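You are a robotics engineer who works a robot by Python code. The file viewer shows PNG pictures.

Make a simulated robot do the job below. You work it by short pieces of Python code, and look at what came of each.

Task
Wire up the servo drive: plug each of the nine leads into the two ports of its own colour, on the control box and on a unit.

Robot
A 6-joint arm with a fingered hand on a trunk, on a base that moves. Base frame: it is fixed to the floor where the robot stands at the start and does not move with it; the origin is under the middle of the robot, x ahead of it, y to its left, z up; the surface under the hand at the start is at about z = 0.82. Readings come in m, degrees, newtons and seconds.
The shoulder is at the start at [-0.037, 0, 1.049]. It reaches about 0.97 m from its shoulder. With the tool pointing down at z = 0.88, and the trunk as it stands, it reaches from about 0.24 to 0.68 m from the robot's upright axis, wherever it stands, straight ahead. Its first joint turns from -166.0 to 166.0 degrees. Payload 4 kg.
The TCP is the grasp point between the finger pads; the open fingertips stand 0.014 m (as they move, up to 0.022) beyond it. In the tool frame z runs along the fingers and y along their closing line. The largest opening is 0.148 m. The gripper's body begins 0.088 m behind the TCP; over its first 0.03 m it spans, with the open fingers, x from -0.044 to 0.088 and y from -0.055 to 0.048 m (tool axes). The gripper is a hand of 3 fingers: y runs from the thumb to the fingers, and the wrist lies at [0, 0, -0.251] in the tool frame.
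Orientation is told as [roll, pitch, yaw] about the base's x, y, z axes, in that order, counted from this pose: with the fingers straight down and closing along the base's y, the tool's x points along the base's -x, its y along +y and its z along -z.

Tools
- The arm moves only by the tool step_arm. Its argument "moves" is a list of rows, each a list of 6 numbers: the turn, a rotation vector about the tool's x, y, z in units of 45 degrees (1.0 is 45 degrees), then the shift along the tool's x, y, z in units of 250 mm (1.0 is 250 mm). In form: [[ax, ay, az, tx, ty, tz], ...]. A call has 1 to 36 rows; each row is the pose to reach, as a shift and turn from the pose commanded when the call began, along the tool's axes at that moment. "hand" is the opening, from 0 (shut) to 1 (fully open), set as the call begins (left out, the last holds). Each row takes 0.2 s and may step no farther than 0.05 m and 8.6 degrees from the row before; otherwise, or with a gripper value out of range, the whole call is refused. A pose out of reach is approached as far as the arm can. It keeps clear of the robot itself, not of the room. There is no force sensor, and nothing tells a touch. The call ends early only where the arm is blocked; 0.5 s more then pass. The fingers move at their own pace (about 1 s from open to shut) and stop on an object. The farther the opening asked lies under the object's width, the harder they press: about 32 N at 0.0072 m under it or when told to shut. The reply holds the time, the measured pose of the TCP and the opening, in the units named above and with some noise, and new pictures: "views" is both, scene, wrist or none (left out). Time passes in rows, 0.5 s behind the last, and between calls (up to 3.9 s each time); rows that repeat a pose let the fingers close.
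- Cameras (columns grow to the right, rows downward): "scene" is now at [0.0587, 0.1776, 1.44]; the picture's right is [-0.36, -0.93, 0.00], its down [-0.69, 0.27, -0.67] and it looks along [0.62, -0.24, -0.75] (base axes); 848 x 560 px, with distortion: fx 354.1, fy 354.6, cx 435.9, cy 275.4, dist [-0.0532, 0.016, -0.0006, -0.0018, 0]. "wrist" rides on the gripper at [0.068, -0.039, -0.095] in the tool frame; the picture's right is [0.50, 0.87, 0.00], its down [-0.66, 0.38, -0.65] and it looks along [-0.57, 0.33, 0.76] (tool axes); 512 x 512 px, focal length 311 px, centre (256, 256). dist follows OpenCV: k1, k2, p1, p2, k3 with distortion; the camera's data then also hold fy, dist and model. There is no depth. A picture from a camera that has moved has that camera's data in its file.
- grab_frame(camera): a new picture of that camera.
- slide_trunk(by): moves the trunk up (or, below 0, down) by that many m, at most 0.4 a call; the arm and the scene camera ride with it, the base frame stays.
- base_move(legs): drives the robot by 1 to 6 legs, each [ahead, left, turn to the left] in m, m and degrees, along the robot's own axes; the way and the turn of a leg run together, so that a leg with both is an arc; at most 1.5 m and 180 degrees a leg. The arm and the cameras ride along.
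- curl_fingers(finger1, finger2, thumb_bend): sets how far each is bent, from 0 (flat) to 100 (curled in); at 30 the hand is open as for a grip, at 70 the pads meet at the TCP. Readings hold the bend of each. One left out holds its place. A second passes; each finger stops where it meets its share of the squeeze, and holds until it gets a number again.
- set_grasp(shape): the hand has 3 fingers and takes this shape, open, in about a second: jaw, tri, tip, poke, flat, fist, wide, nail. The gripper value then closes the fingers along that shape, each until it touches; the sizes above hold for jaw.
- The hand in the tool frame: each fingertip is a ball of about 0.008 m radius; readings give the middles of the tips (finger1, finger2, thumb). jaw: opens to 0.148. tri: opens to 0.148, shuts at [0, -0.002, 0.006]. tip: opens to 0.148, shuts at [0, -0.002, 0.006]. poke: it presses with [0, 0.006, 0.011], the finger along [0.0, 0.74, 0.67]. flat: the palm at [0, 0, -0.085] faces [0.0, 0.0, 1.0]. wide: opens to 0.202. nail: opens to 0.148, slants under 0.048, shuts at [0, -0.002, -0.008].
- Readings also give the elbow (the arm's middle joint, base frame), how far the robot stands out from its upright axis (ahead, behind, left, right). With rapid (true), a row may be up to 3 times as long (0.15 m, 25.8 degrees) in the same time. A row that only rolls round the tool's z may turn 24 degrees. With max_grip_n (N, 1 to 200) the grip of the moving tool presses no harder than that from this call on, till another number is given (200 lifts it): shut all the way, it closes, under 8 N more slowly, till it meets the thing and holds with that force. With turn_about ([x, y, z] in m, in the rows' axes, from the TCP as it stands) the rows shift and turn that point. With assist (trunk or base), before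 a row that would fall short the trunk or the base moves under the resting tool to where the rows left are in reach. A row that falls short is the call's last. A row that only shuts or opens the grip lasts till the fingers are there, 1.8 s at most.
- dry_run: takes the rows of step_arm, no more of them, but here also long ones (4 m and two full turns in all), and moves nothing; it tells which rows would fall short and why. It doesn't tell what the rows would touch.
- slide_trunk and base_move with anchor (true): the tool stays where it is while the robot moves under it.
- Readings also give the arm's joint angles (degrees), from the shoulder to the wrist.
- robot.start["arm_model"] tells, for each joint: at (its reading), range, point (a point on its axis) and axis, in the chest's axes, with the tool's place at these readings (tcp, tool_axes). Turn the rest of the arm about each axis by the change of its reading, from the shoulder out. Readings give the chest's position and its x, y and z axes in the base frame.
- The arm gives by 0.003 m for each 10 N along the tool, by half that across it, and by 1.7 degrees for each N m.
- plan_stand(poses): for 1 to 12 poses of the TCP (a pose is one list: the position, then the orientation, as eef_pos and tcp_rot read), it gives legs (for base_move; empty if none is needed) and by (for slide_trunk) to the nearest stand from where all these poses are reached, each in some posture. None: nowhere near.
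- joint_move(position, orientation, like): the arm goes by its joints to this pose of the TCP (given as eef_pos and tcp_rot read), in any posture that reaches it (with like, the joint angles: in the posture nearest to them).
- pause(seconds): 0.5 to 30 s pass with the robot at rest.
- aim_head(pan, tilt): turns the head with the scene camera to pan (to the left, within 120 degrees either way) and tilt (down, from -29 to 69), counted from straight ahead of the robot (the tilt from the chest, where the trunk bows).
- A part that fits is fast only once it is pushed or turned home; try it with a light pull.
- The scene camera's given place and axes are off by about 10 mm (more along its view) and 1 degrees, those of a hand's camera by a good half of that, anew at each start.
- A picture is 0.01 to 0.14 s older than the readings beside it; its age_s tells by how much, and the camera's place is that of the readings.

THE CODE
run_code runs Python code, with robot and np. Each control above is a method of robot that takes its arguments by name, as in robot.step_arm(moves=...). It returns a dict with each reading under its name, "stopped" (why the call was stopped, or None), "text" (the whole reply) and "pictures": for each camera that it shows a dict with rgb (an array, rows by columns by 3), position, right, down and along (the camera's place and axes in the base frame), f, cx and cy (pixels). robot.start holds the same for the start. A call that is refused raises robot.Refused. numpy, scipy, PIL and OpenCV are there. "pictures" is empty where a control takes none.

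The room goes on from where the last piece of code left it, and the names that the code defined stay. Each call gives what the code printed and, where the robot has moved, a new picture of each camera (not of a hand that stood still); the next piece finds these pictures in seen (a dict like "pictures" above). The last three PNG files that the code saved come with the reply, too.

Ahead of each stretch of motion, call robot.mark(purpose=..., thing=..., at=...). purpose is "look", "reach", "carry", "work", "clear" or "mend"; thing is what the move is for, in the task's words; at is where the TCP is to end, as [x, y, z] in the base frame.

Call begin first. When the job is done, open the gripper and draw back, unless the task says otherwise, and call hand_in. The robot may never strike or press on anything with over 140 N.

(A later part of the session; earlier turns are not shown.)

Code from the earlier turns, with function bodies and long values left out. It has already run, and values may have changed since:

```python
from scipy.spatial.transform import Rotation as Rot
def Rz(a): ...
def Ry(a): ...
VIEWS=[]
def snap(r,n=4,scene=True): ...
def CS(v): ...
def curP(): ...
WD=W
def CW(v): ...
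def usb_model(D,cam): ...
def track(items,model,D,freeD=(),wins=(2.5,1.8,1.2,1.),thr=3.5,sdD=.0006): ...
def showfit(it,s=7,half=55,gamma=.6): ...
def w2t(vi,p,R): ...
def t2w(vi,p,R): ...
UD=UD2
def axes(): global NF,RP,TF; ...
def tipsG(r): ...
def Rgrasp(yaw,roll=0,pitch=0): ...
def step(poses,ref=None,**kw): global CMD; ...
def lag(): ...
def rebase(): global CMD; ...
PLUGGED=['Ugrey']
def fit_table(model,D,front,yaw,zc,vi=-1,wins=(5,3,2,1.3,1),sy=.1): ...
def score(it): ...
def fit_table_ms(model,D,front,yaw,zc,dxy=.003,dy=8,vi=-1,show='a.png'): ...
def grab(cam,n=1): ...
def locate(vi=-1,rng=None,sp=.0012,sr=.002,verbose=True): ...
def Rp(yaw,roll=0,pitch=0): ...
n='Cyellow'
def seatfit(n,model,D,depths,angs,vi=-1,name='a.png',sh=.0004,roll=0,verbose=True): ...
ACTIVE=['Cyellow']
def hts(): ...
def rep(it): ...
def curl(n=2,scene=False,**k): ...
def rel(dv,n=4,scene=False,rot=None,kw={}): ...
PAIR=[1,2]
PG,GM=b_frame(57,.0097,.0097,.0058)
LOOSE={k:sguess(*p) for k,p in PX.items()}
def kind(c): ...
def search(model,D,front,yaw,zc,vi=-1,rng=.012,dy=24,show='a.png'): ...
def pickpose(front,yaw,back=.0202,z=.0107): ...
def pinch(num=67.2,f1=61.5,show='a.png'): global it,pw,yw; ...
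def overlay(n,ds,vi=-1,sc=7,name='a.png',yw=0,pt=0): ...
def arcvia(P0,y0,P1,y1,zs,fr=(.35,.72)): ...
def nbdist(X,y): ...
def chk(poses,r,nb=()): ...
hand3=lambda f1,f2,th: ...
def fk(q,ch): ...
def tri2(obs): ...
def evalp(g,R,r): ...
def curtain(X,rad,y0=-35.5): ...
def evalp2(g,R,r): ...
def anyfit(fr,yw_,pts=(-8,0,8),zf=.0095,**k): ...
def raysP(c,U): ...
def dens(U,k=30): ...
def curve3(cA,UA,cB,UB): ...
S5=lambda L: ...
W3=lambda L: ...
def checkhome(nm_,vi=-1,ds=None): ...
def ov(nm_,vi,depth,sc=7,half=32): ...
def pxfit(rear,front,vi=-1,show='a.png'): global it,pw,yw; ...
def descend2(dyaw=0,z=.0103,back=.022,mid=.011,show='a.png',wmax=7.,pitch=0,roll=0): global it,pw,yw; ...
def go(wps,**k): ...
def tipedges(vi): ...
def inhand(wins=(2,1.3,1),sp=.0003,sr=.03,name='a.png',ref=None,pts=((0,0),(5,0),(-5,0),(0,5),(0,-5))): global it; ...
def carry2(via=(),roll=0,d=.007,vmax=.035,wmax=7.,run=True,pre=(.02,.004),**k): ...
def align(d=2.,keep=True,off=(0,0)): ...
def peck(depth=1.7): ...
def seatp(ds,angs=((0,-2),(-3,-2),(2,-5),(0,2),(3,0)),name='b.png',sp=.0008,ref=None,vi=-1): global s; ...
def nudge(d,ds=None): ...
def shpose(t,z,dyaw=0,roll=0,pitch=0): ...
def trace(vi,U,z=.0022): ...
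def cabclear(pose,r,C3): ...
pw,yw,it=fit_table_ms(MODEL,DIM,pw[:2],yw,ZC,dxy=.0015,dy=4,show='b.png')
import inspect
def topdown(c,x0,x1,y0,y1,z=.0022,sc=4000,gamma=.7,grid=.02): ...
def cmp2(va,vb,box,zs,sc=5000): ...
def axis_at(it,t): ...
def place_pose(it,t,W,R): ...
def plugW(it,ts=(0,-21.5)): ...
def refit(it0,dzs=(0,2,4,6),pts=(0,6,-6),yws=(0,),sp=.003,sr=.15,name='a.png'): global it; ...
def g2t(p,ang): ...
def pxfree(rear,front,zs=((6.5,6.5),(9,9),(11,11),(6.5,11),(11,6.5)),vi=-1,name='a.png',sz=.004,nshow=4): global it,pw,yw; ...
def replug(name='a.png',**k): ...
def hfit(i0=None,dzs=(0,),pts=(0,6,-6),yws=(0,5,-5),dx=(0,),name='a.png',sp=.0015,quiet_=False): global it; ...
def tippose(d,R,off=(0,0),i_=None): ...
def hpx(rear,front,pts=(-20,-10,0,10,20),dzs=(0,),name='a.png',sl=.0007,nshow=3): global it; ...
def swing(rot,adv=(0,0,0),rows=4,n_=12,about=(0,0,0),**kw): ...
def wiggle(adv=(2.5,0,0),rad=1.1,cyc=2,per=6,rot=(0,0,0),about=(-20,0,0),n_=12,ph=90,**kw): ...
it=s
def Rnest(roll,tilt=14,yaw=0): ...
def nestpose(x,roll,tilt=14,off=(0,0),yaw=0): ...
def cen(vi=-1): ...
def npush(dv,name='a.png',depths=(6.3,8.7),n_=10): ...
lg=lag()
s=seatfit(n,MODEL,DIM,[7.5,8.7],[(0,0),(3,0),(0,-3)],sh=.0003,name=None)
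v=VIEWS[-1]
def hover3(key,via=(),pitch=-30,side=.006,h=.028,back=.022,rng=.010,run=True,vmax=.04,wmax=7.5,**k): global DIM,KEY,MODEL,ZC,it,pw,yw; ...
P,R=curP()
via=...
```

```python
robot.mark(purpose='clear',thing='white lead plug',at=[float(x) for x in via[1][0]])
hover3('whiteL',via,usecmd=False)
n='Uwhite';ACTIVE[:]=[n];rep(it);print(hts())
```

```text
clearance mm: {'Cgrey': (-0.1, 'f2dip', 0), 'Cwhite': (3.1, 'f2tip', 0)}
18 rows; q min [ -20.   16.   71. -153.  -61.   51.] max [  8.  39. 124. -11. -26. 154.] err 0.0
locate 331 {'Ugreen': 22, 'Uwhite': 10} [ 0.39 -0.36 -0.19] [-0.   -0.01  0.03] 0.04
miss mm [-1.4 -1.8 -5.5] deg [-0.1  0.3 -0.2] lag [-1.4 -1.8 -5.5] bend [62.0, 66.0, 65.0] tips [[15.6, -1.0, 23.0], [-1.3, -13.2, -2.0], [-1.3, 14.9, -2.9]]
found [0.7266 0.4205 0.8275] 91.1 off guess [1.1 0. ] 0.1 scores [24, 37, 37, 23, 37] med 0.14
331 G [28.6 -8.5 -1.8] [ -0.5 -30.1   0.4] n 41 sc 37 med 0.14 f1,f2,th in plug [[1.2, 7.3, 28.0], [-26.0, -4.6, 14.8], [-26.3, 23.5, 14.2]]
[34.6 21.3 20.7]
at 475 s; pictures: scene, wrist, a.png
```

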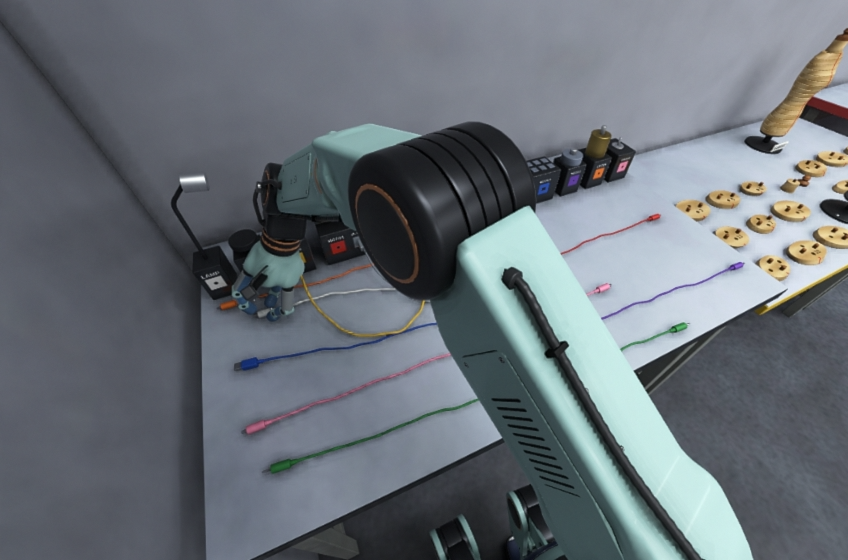

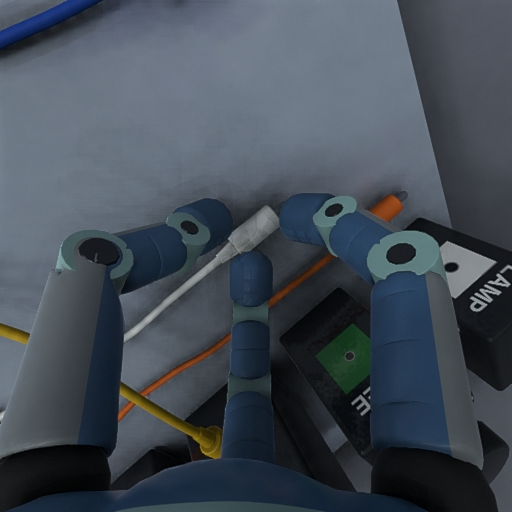

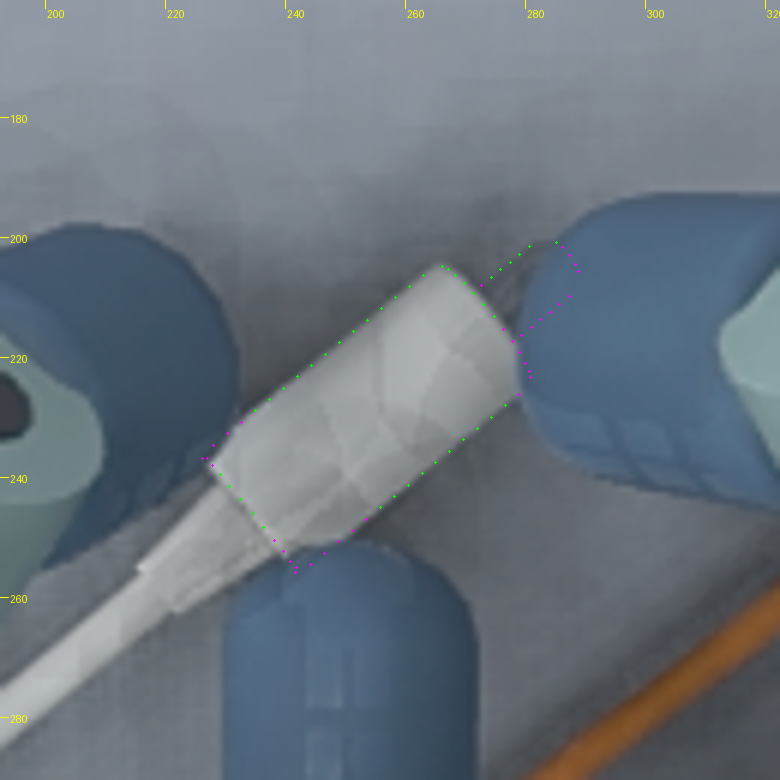

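```python
v=curl(finger1=64.5,finger2=64.3,thumb_bend=64.3,n=1)
def tipsnom(b1,b2):
    f=lambda b,az:Rz(az)@np.array([.0082+(70-b)*.00183,0,.006])
    return np.array([f(b1,30),f(b2,150),f(b2,-90)])
print((tipsnom(64.5,64.3)*1000).round(1),VIEWS[-1]['r']['fingertips'])
def tpose(t,z,pitch,T=None,dy=0):
    """hand pose with f1's centre t mm ahead of the plug's front, z mm over the table"""
    T=np.array(VIEWS[-1]['r']['fingertips']) if T is None else T;R=Rgrasp(yw,0,pitch);a=GM@(T[0]-PG);a[1]=0
    return np.r_[pw[:2],WD['zt']]+Rz(yw)@np.array([t,dy,z])/1000-R@GM.T@a,R
rebase();g=tpose(.5,25,-35)
v=go([(g[0]+[0,0,.005],g[1]),g],vmax=.006,wmax=5.,n=12,scene=False,usecmd=False)
pw,yw,it=fit_table_ms(MODEL,DIM,pw[:2],yw,ZC,dxy=.0015,dy=4);rep(it);print(hts())
```

```text
locate 332 {'Ugreen': 18, 'Uwhite': 14} [ 0.35 -0.29 -0.21] [ 0.   -0.    0.03] 0.05
bend [64.0, 64.0, 64.0] tips [[13.3, -1.1, 19.4], [-1.5, -17.1, -4.0], [-2.8, 16.7, -3.3]] lag [-1.3 -1.9 -5.2]
[[ 15.8   9.1   6. ]
 [-16.1   9.3   6. ]
 [  0.  -18.6   6. ]] [[0.0156, 0.0103, 0.0064], [-0.0164, 0.0103, 0.0067], [0.0004, -0.019, 0.0053]]
clearance mm: {'table': (6.3, 'f2tip', 4)}
5 rows; q min [ -22.   40.   67. -160.  -56.  153.] max [ -20.   42.   71. -153.  -54.  159.] err 0.0
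locate 333 {'Ugreen': 22, 'Uwhite': 15} [-0.25  0.53 -0.19] [0.04 0.01 0.04] 0.05
miss mm [1.7 1.1 1.9] deg [-0.2 -0.1  0. ] lag [1.7 1.1 1.9] bend [64.0, 64.0, 64.0] tips [[13.3, -1.1, 19.4], [-2.5, -16.9, -3.5], [-2.8, 16.7, -3.3]]
on table [0.7267 0.4206 0.8275] 90.3 scores [51, 51, 51, 51, 51, 51, 51] sd [0.07 0.11] 0.3
333 G [23.7  1.6  1.8] [  0.7 -35.2  -1. ] n 58 sc 51 med 0.14 f1,f2,th in plug [[1.6, -2.6, 20.4], [-24.2, -18.8, 10.8], [-24.8, 14.8, 11.1]]
[26.9 17.3 17.5]
at 477 s; pictures: scene, wrist, a.png
```

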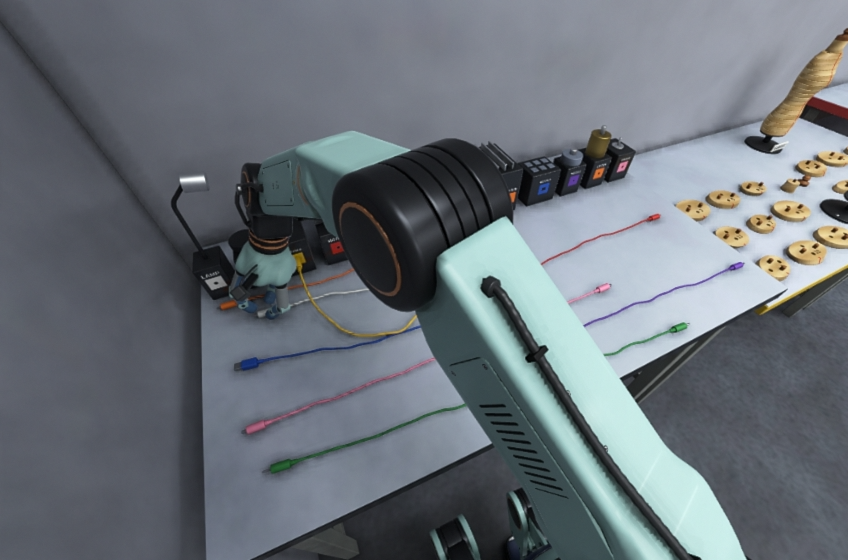

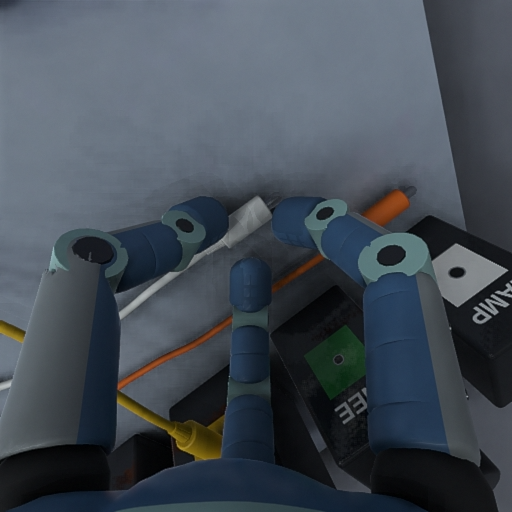

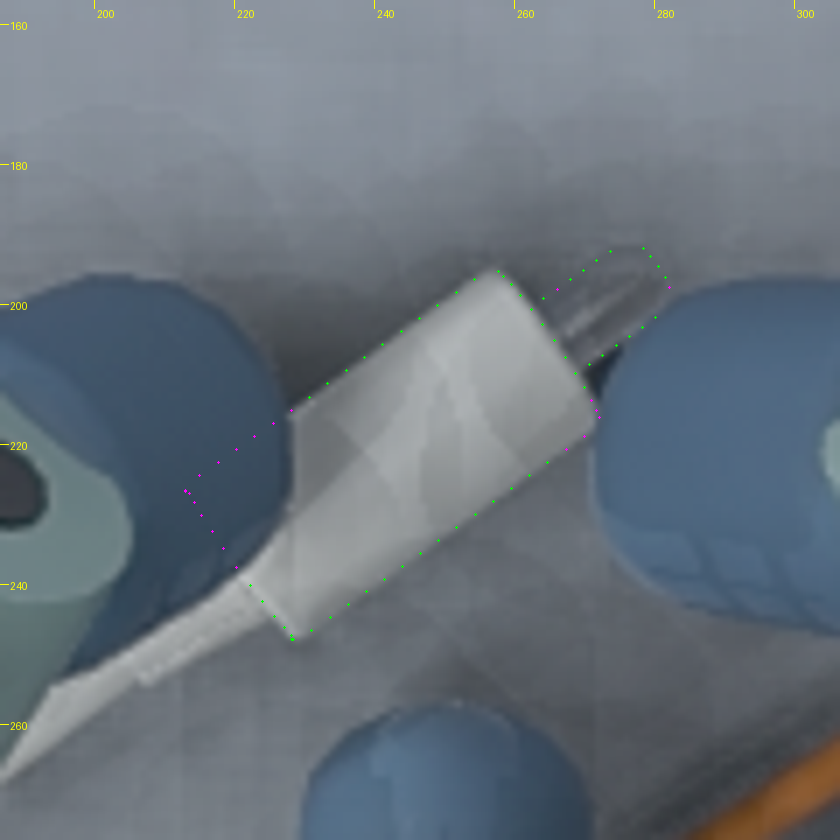

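```python
def prel(dv,n_=12,**kw):
    """shifts in the lying plug's axes (mm)"""
    P,R=curP();Y=Rz(yw);r=step([(P+Y@np.array(d)/1000,R) for d in dv],**kw);v=snap(r,n_,False);locate(verbose=False)
    print('moved',(Y.T@(curP()[0]-P)*1000).round(1),'asked',np.round(dv[-1],1),'h',hts());return v
def tiltfit(pts=(0,8,16,23),dts=(0,-2,2),name='a.png',yws=(0,)):
    """the plug with its front rim on the table, tipped nose down"""
    global it
    vi=len(VIEWS)-1;B=[]
    for pt in pts:
      for dt in dts:
       for da in yws:
        Q=Rz(yw+da)@Ry(pt);e=np.r_[pw[:2],WD['zt']]+Rz(yw)[:,0]*(dt-.6)/1000;f=e+Q@[.0006,0,ZC];p,R=w2t(vi,f,Q)
        def pr(q,S,p=p,R=R):
            a,A=t2w(vi,q,S);low=a[2]-WD['zt']-ZC*np.sqrt(1-A[2,0]**2)-.0006*A[2,0]
            return np.r_[low/.0004,(q-p)/.004,Rot.from_matrix(R.T@S).as_rotvec()/[.02 if DIM.get('round') else .1,.2,.12]]
        i=dict(vi=vi,p=p,R=R,prior=pr);track([i],MODEL,DIM,wins=(3,2,1.3,1));i['sc']=score(i);B.append(i)
    it=max(B,key=lambda b:b['sc']);print([round(b['sc']) for b in B]);rep(it);plugW(it);showfit(it,s=7,half=60).save(name)
rebase()
v=prel([(-.6,1.3,-2),(-1,2,-5),(-1,2,-7.3),(-.6,2,-7.7),(1.5,2,-7.9),(3.3,2,-8.1),(4.2,2,-8.2)])
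tiltfit()
```

```text
moved [ 4.2  3.3 -6.5] asked [ 4.2  2.  -8.2] h [20.4 10.8 11. ]
[45, 35, 37, 45, 45, 33, 16, 25, 22, 22, 15, 18]
334 G [16.4 -1.6  4.8] [  0.8 -34.6  -1.2] n 52 sc 45 med 0.17 f1,f2,th in plug [[5.8, 0.7, 13.8], [-20.0, -15.6, 4.0], [-20.7, 18.0, 4.3]]
axis [[726.6, 420.6, 6.6], [726.7, 399.1, 6.8]] [-0.   0.5 90.1] tips h [20.4 10.8 11. ]
at 479 s; pictures: scene, wrist, a.png
```

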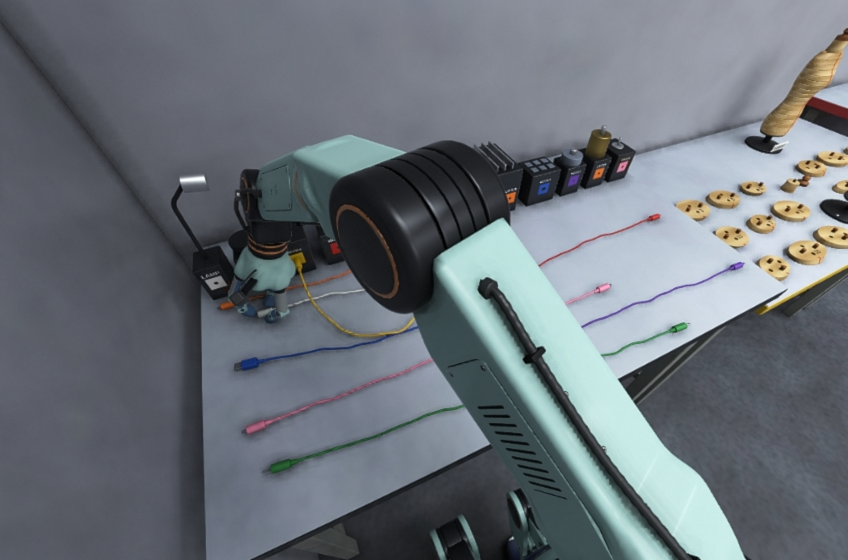

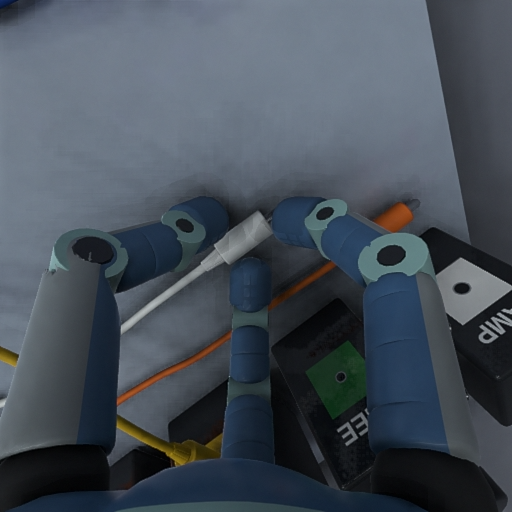

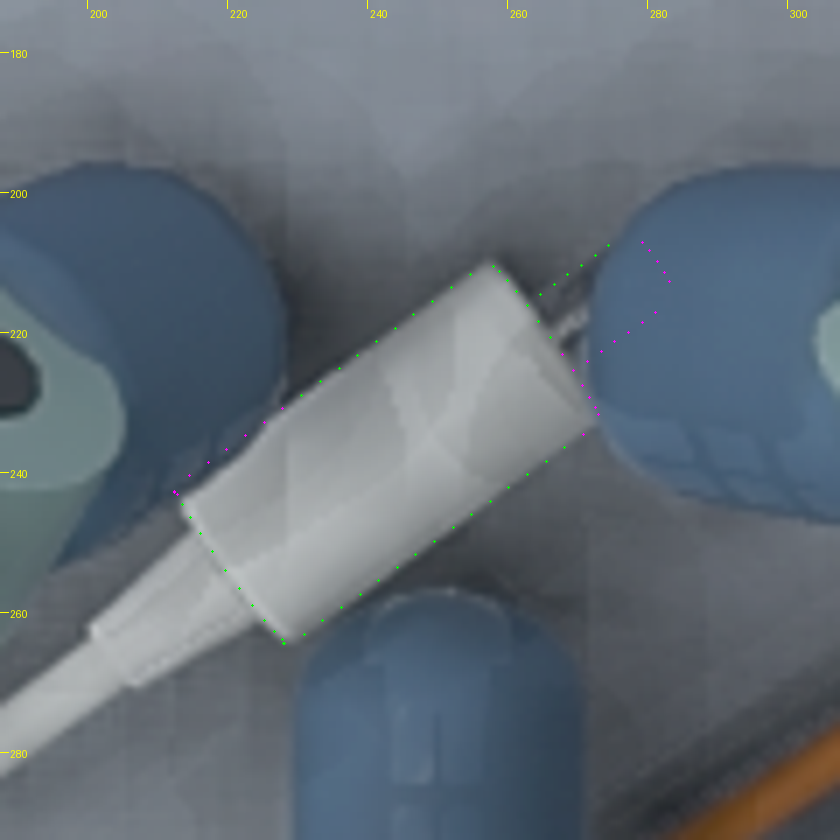

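```python
rebase()
v=prel([(-2.5,-1,1),(-5.3,-1.2,1),(-5.6,-1.2,-1),(-5.6,-1.2,-2.3)])
tiltfit(pts=(0,8))
```

```text
moved [-6.   0.1 -0.9] asked [-5.6 -1.2 -2.3] h [19.4  9.9 10.1]
[42, 34, 35, 25, 24, 23]
335 G [20.8 -0.8  9.1] [  0.1 -35.5   0.1] n 49 sc 42 med 0.16 f1,f2,th in plug [[-0.2, -0.2, 12.7], [-26.3, -16.0, 3.3], [-26.4, 17.6, 3.6]]
axis [[725.6, 420.7, 6.7], [726.1, 399.2, 6.6]] [-0.  -0.3 91.2] tips h [19.4  9.9 10.1]
at 480 s; pictures: scene, wrist, a.png
```

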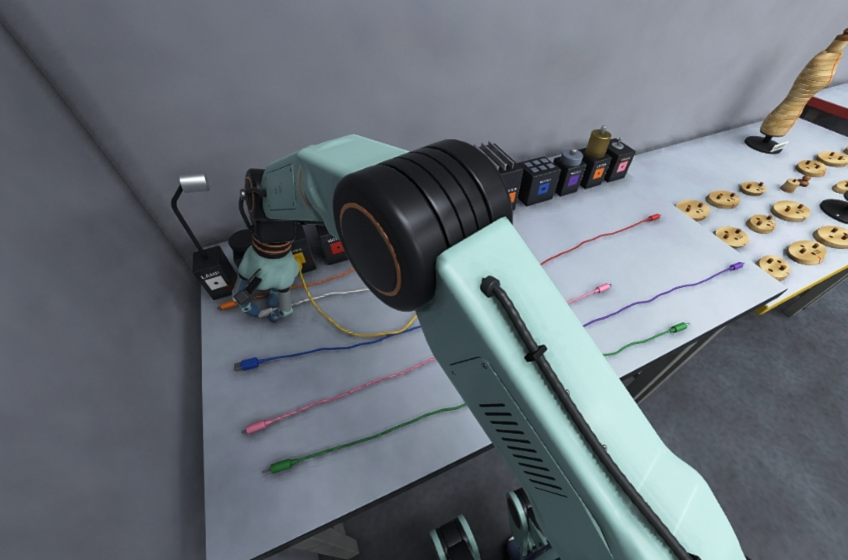

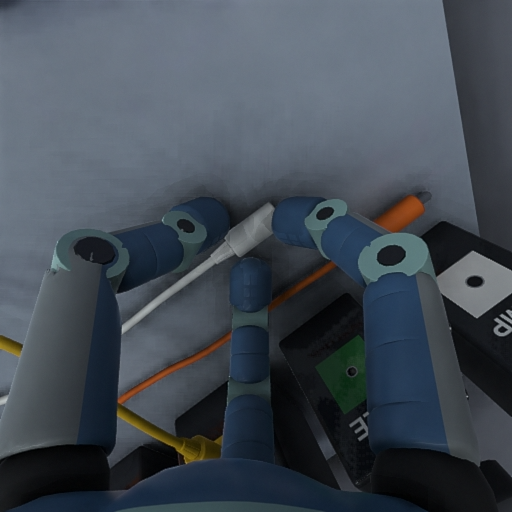

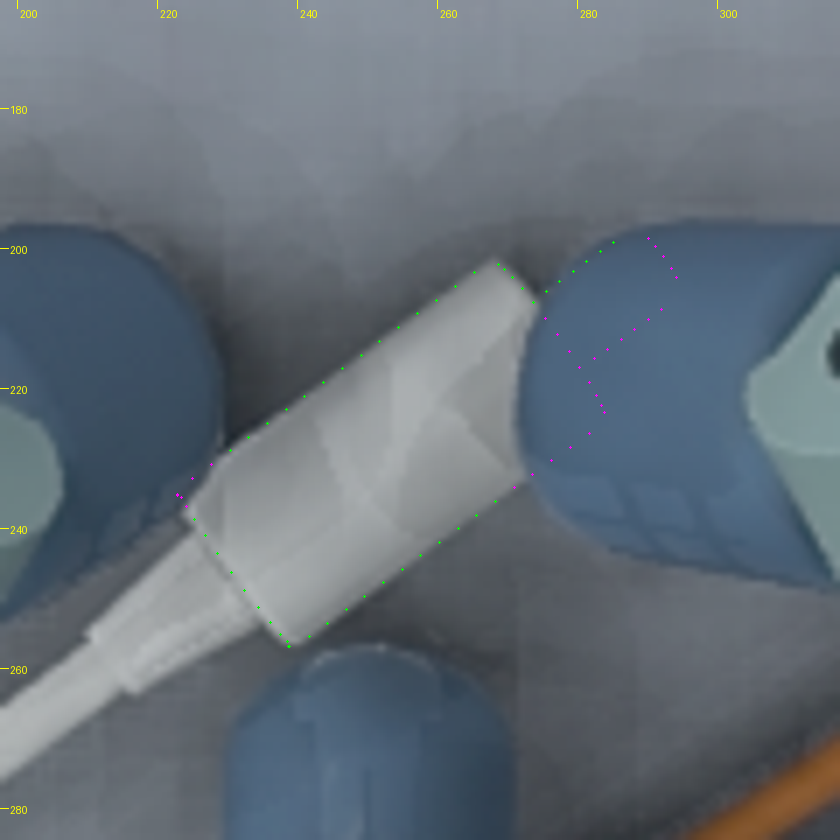

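```python
v=prel([(1.5,0,0),(3.5,0,0),(5,0,0)])
tiltfit()
```

```text
moved [ 4.9 -1.5 -0.7] asked [5 0 0] h [18.7  9.1  9.4]
[42, 32, 33, 42, 42, 33, 20, 21, 21, 23, 18, 16]
336 G [16.4 -0.3  6.7] [  0.7 -34.4  -1.3] n 49 sc 42 med 0.15 f1,f2,th in plug [[4.6, -0.7, 12.2], [-21.0, -17.0, 2.3], [-21.8, 16.6, 2.6]]
axis [[726.6, 420.6, 6.6], [726.6, 399.1, 6.9]] [-0.   0.8 90.1] tips h [18.7  9.1  9.4]
at 481 s; pictures: scene, wrist, a.png
```

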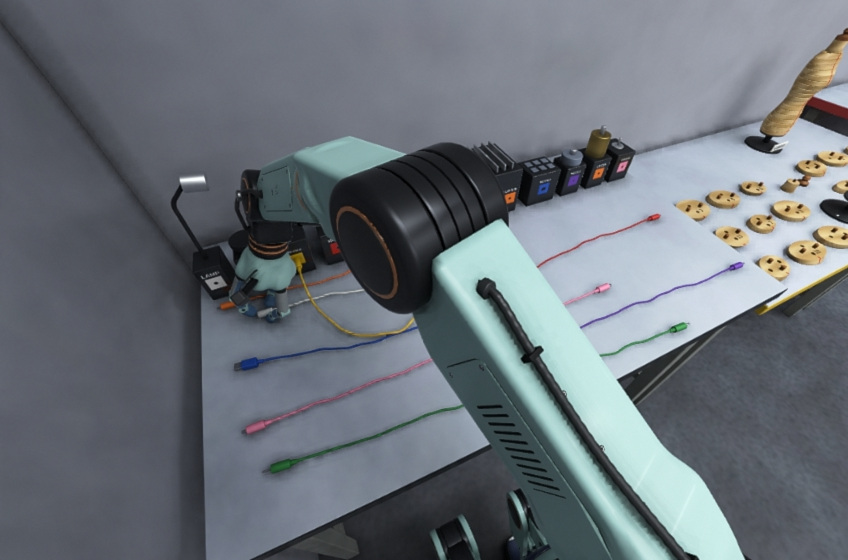

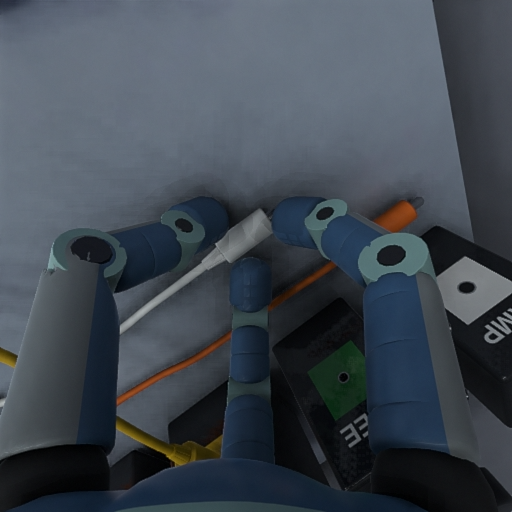

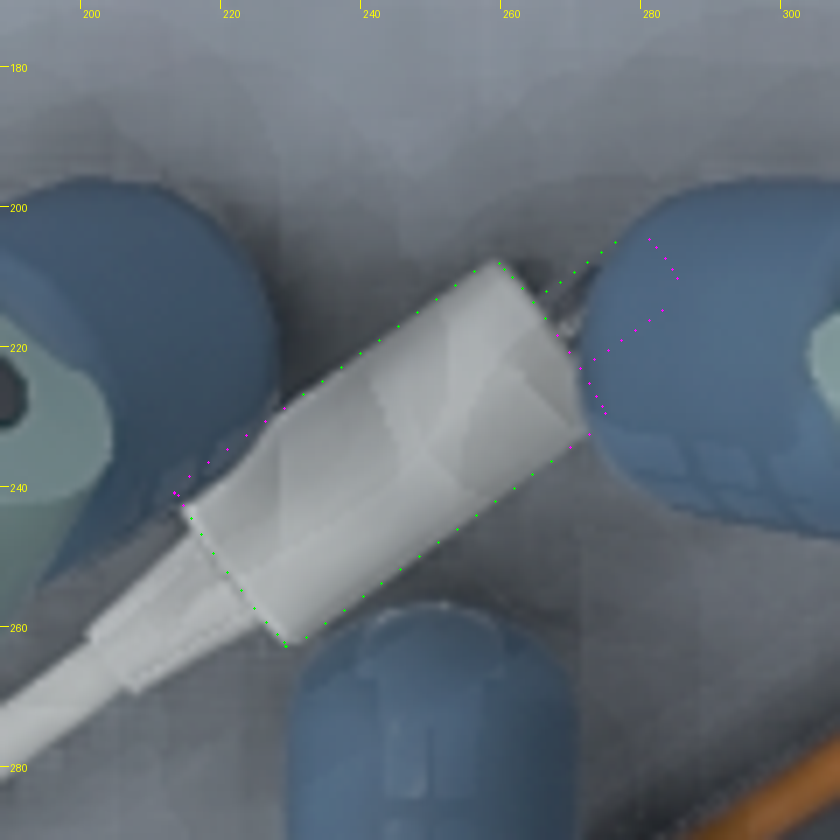

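```python
rebase();P,R=curP();g=tpose(-1.,17.,-40)
v=go([(P*.5+g[0]*.5+[0,0,.003],Rgrasp(yw,0,-37)),(g[0]+[0,0,.0035],g[1]),g],vmax=.003,wmax=3.,n=12,scene=False,usecmd=False)
tiltfit(pts=(0,8),name='b.png')
v=prel([(1.5,0,0),(3.5,0,0),(5,0,0)])
tiltfit()
```

```text
clearance mm: {'table': (1.6, 'f2tip', 0)}
7 rows; q min [ -23.   42.   66. -164.  -56.  160.] max [ -22.   42.   66. -160.  -55.  163.] err 0.0078
Traceback (most recent call last):
  File "code448", line 2, in <module>
    v=go([(P*.5+g[0]*.5+[0,0,.003],Rgrasp(yw,0,-37)),(g[0]+[0,0,.0035],g[1]),g],vmax=.003,wmax=3.,n=12,scene=False,usecmd=False)
  File "code347", line 6, in go
    return go0(wps,**k)
  File "code194", line 27, in go0
    assert e<.001,'out of reach'
           ^^^^^^
AssertionError: out of reach
at 481 s; pictures: none, as the robot has not moved
```

```python
rebase()
v=prel([(-2.5,.3,1.5),(-5.3,.6,1.5),(-5.6,.6,-.5),(-5.6,.6,-2.3)])
tiltfit(pts=(0,8),name='b.png');print(tipsG(v['r']).tolist(),lag())
v=prel([(1.5,0,0),(3.5,0,0),(5,0,0)])
tiltfit();print(tipsG(v['r']).tolist(),lag())
```

```text
(still moving for 4 frames)
moved [-6.8 -0.5  0.7] asked [-5.6  0.6 -2.3] h [19.6  9.2  9.6]
[10, 20, 16, 24, 24, 20]
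337 G [23.  -1.6 10.4] [ -0.9 -37.6   1.9] n 26 sc 24 med 0.11 f1,f2,th in plug [[-2.3, 3.0, 13.2], [-28.8, -13.7, 4.0], [-25.7, 16.2, 4.2]]
axis [[728.4, 421.3, 6.5], [729.3, 399.9, 5.6]] [ 0.1 -2.5 92.5] tips h [19.6  9.2  9.6]
[[13.0, 1.3, 19.4], [-1.9, -16.1, -3.8], [-0.3, 13.9, -2.1]] [ 1.  -1.3  3. ]
moved [4.9 1.8 0.2] asked [5 0 0] h [20.2  9.4  9.8]
[10, 15, 9, 11, 15, 15, 19, 20, 17, 18, 20, 16]
338 G [19.6 -1.3  7.1] [  0.5 -16.7  -0.5] n 29 sc 20 med 0.2 f1,f2,th in plug [[-3.0, 1.3, 14.1], [-23.6, -15.0, -4.2], [-24.0, 16.7, -4.0]]
axis [[726.4, 421.5, 5.9], [726.6, 401.1, 12.8]] [ 0.1 18.6 90.6] tips h [20.2  9.4  9.8]
[[12.7, -0.1, 19.8], [-1.9, -16.1, -3.8], [-2.1, 15.6, -3.5]] [-0.7 -1.4  3.2]
at 486 s; pictures: scene, wrist, b.png, a.png
```

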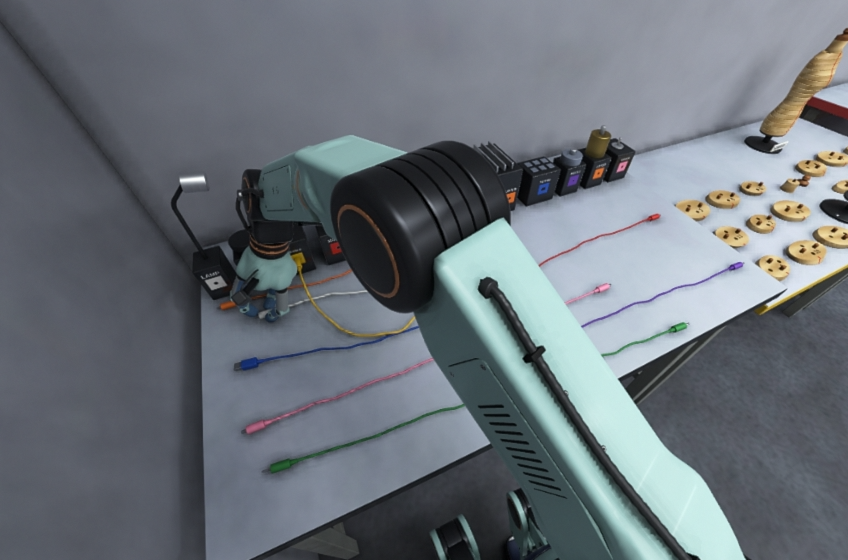

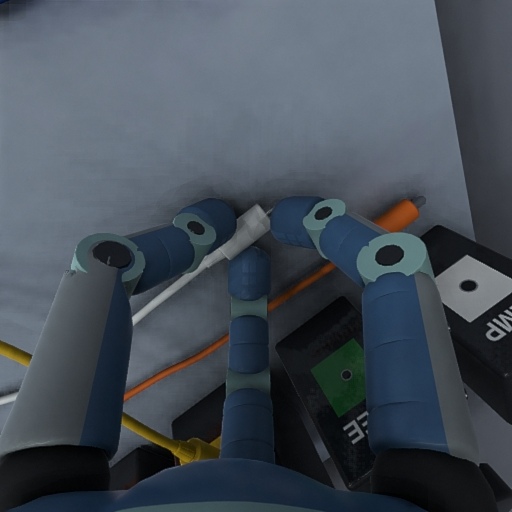

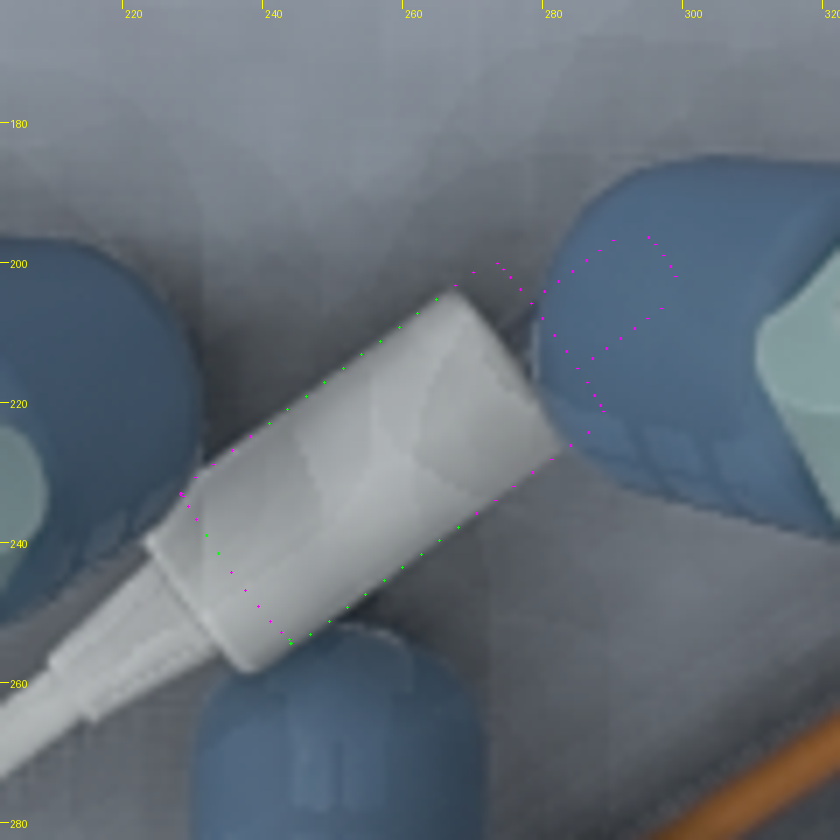

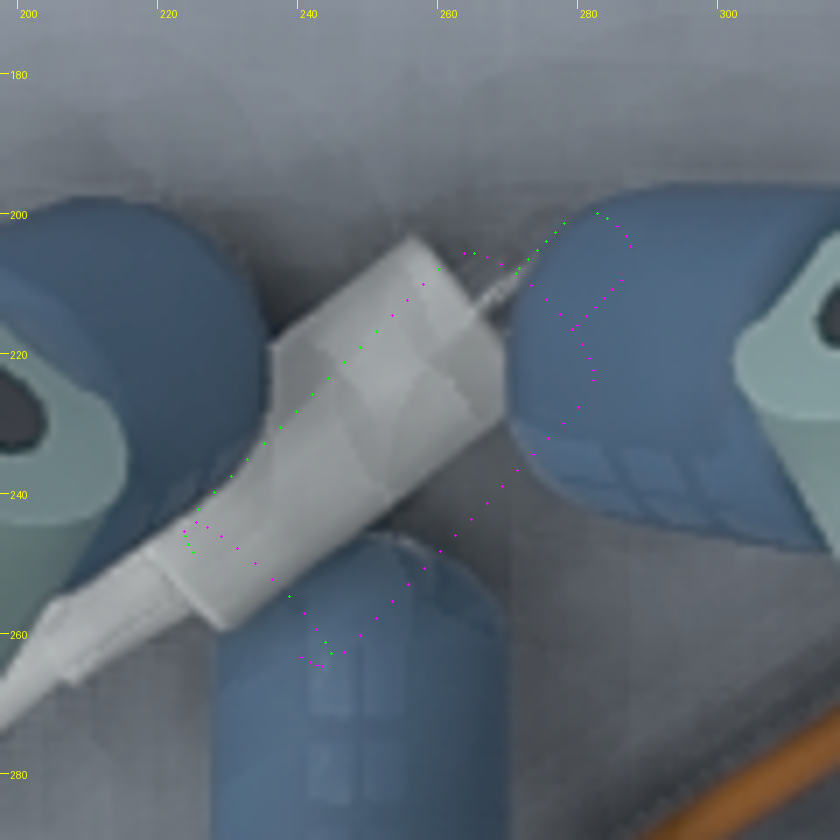

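```python
robot.mark(purpose='reach',thing='white lead plug',at=[.7265,.40,.832])
P,R=curP();lg=lag();r=step([(P+[0,0,.004],R),(P+[0,0,.009],R)]);snap(r,1,False)
v=curl(finger1=62,finger2=65,thumb_bend=65,n=1)
rebase();g=pickpose([.727,.4185],90.5,.0195,.017)[0]
v=go([(g+[0,0,.002],Rgrasp(90.5,0,-22)),(g,Rgrasp(90.5,0,-12))],vmax=.006,wmax=6.,n=12,scene=True,usecmd=False)
pw,yw,it=search(MODEL,DIM,np.array([.727,.4185]),90.5,ZC,show='a.png',rng=.005,dy=8);rep(it);print(hts())
topdown(CW(v),.58,.78,.36,.52,z=.0055,sc=4000).save('b.png')
```

```text
locate 340 {'Ugreen': 26, 'Uwhite': 11} [0.42 0.24 0.25] [0.02 0.02 0.05] 0.09
bend [62.0, 65.0, 65.0] tips [[15.5, 0.4, 23.4], [-1.8, -15.4, -3.1], [-1.3, 14.5, -2.8]] lag [ 0.1 -0.2 -0.1]
clearance mm: {'table': (6.3, 'f2tip', 6), 'Uyellow': (1.2, 'f2prox', 6)}
7 rows; q min [ -22.   41.   67. -159.  -55.  129.] max [ -14.   42.   76. -126.  -53.  158.] err 0.0
locate 341 {'Ugreen': 18, 'Uwhite': 1, 'Uyellow': 4} [ 0.35  0.04 -0.17] [-0.   -0.    0.01] 0.02
miss mm [-0.5  0.1 -1.2] deg [ 0.1 -0.1  0.1] lag [-0.5  0.1 -1.2] bend [62.0, 65.0, 65.0] tips [[16.0, -0.7, 24.1], [-1.8, -15.4, -3.1], [-1.3, 14.5, -2.8]]
found [0.724  0.419  0.8274] 93.7 off guess [-3.   0.5] 3.2 scores [49, 49, 49, 49, 49] med 0.19
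341 G [21.4  2.5 -5.1] [ -0.6 -11.8   3.2] n 56 sc 49 med 0.19 f1,f2,th in plug [[0.5, -3.2, 29.7], [-23.3, -16.6, 6.7], [-21.1, 13.2, 6.9]]
[36.1 13.2 13.4]
at 490 s; pictures: scene, wrist, a.png, b.png
```

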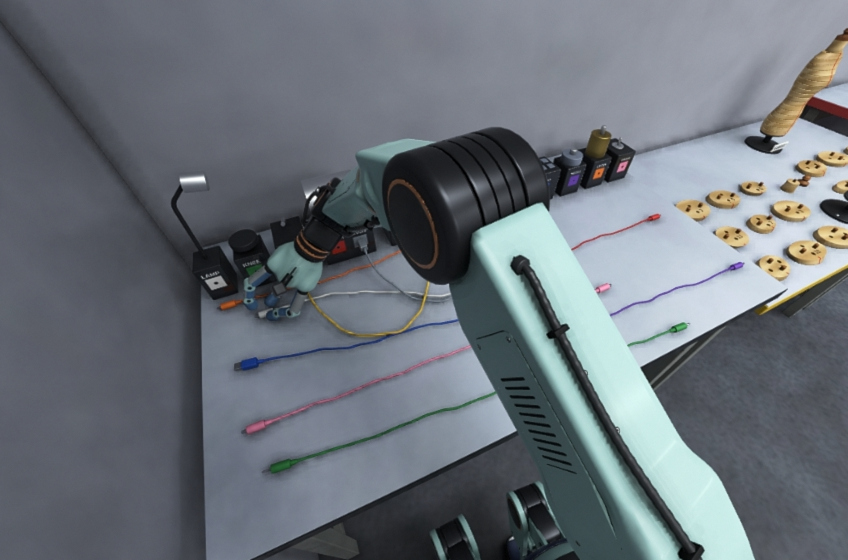

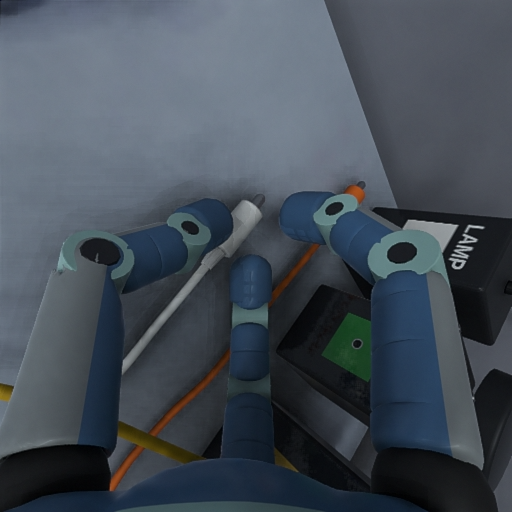

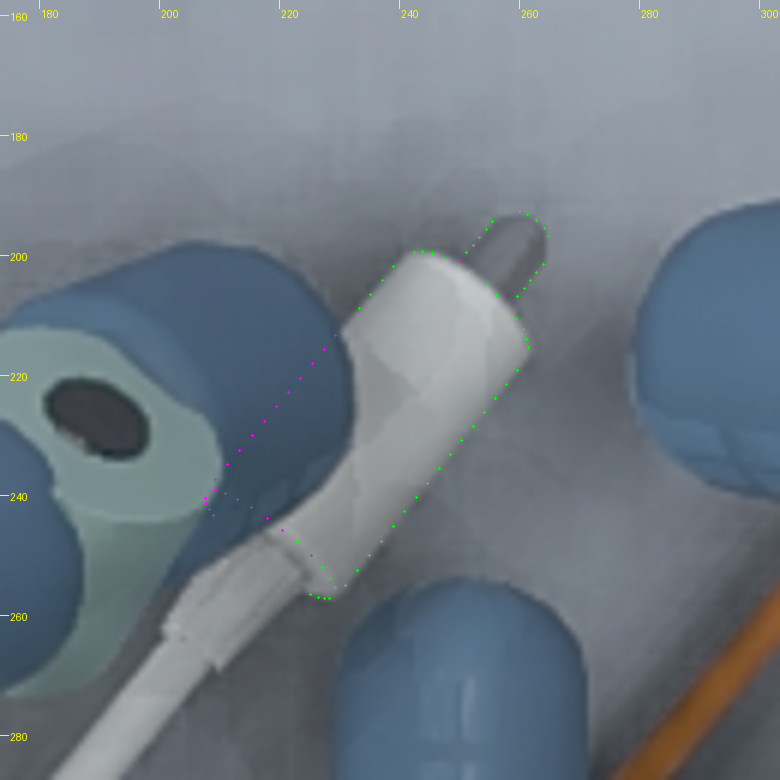

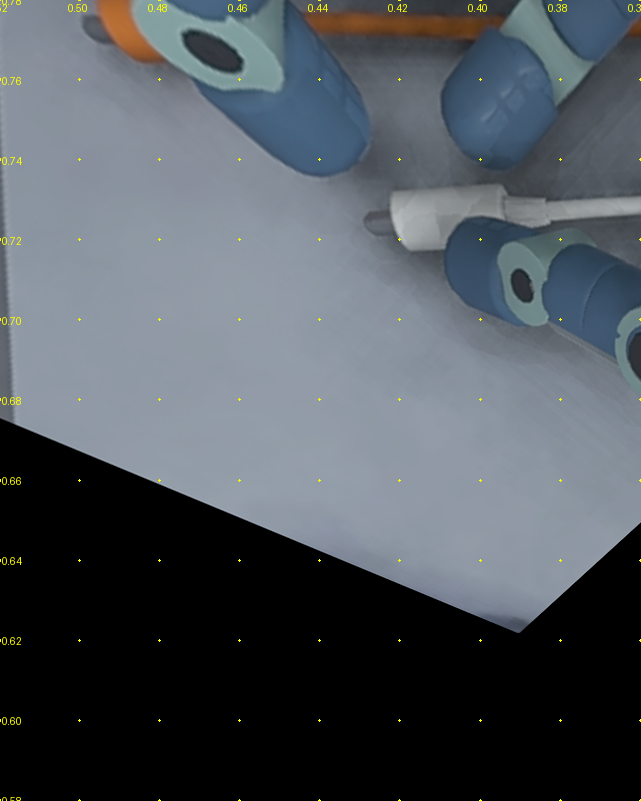

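```python
def settle(t=-19.8,h=9.9,pitch=-16,dyaw=0,roll=0,mid=0,**k):
    """put the pair's middle at t along the lying plug and h over the table"""
    global pw,yw,it
    rebase();T=np.array(VIEWS[-1]['r']['fingertips'])[PAIR].mean(0);a=GM@(T-PG);a[1]=0;R=Rgrasp(yw+dyaw,roll,pitch)
    g=np.r_[pw[:2],WD['zt']]+Rz(yw)@np.array([t,0,h])/1000-R@GM.T@a
    v=go(([(g+[0,0,mid],R)] if mid else [])+[(g,R)],vmax=.006,wmax=5.,n=10,scene=False,usecmd=False,**k)
    pw,yw,it=fit_table_ms(MODEL,DIM,pw[:2],yw,ZC,dxy=.0015,dy=4);rep(it);print('heights',hts())
settle(dyaw=-2.5)
```

```text
clearance mm: {'table': (1.8, 'f2tip', 2), 'Uyellow': (1.6, 'f2prox', 0)}
3 rows; q min [ -15.   42.   75. -132.  -54.  129.] max [ -14.   42.   76. -128.  -54.  133.] err 0.0
locate 342 {'Ugreen': 17} [0.24 0.56 0.48] [ 0.    0.02 -0.01] 0.03
miss mm [0.1 0.5 0.6] deg [ 0.2 -0.   0.3] lag [0.1 0.5 0.6] bend [62.0, 65.0, 65.0] tips [[16.0, -0.7, 24.1], [-1.8, -15.4, -3.1], [-1.3, 14.5, -2.8]]
on table [0.7239 0.419  0.8275] 93.7 scores [50, 50, 50, 50, 50, 50, 50] sd [0.08 0.11] 0.4
342 G [18.1  0.9 -1.5] [ -0.6 -15.7   2.2] n 60 sc 50 med 0.12 f1,f2,th in plug [[4.8, -1.8, 25.2], [-20.2, -15.6, 3.9], [-18.5, 14.3, 4.0]]
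heights [31.7 10.4 10.5]
at 491 s; pictures: scene, wrist, a.png
```

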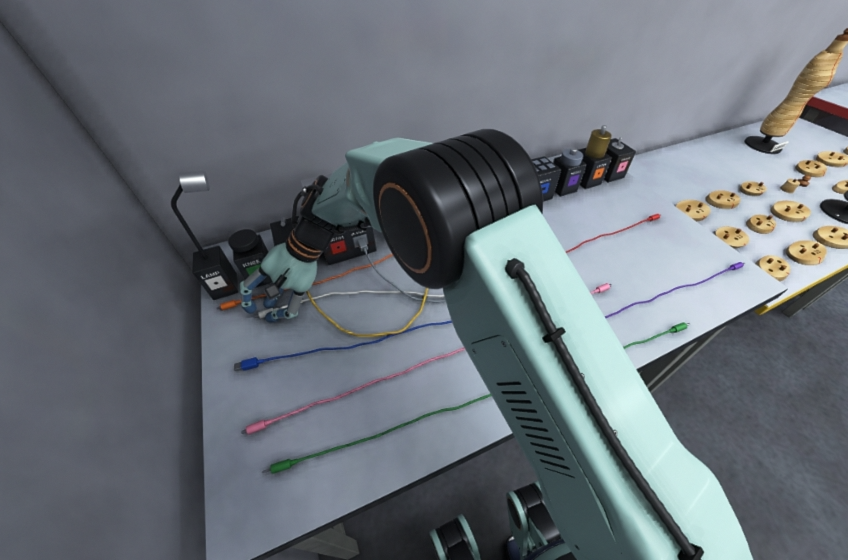

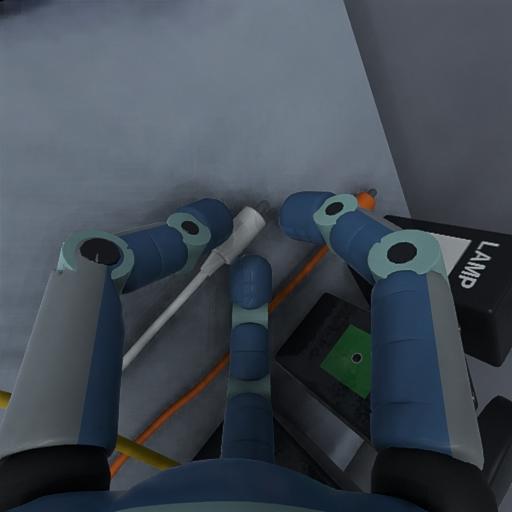

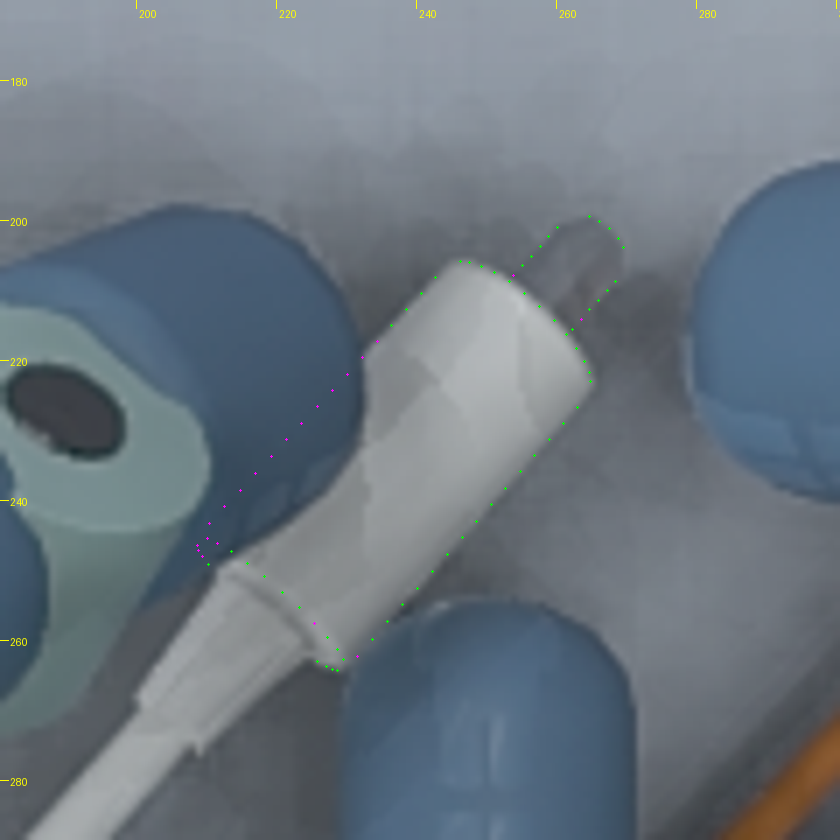

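```python
pinch(67.2,f1=62,show='b.png');itT=it;rebase();P,R=curP()
robot.mark(purpose='carry',thing='white lead plug',at=[.622,.422,.838])
g=np.array([.643,.420,WD['zt']+.034]);R1=Rgrasp(88,0,-14)
v=go([(P+[0,0,.010],R),(P+[-.025,.006,.024],R),(g,R1)],vmax=.016,wmax=5.,n=14,scene=False,usecmd=False)
hfit(pts=(0,-5,5),name='b.png');iw=it
LOOSE['blueL']=(np.array([.6245,.4525]),84.)
pb,yb,ib=search(usb_model,UD,*LOOSE['blueL'],UD['H']/2,show='a.png',rng=.006,dy=8)
```

```text
locate 343 {'Ugreen': 17} [0.18 0.54 0.39] [ 0.    0.02 -0.01] 0.03
bend [62.0, 68.0, 68.0] tips [[16.0, -0.7, 24.1], [-0.0, -10.8, 0.9], [0.3, 10.9, -2.2]] lag [0.  0.4 0.6]
on table [0.7232 0.4203 0.8274] 95.6 scores [39, 39, 39, 39, 39, 39, 39] sd [0.09 0.12] 0.6
343 G [19.5  1.6 -1.2] [ -1.1 -15.6   4.3] n 49 sc 39 med 0.13 f1,f2,th in plug [[3.3, -2.5, 25.3], [-19.1, -11.1, 7.3], [-18.1, 10.6, 4.2]]
heights [31.7 13.7 10.7]
clearance mm: {'table': (6.1, 'thtip', 0), 'Uyellow': (9.2, 'f2prox', 0)}
9 rows; q min [ -19.   29.   74. -132.  -55.  125.] max [ -15.   41.   97. -121.  -44.  134.] err 0.0
locate 344 {} [0. 0. 0.] [0. 0. 0.] None
miss mm [ 0.7  1.5 -0.7] deg [-0.3  0.3  0.1] lag [ 0.7  1.5 -0.7] bend [62.0, 67.0, 67.0] tips [[16.0, -0.7, 24.1], [-0.9, -12.2, -1.5], [-0.6, 12.2, -2.2]]
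[7, 12, 5, 7, 11, 9, 9, 8, 8]
344 G [19.3  4.3  0.7] [ -3.5 -22.7  11.4] n 21 sc 12 med 0.13 f1,f2,th in plug [[5.1, -5.6, 22.9], [-22.1, -12.6, 6.1], [-17.7, 11.4, 4.9]]
tip vs Uwhite (in, left, up) mm [-163.44  -24.97  -14.5 ] angles [-0.4 -8.7 96. ]
found [0.6261 0.4545 0.8265] 85.2 off guess [1.6 2. ] 1.2 scores [74, 72, 74, 72, 73] med 0.14
at 494 s; pictures: scene, wrist, b.png, a.png
```

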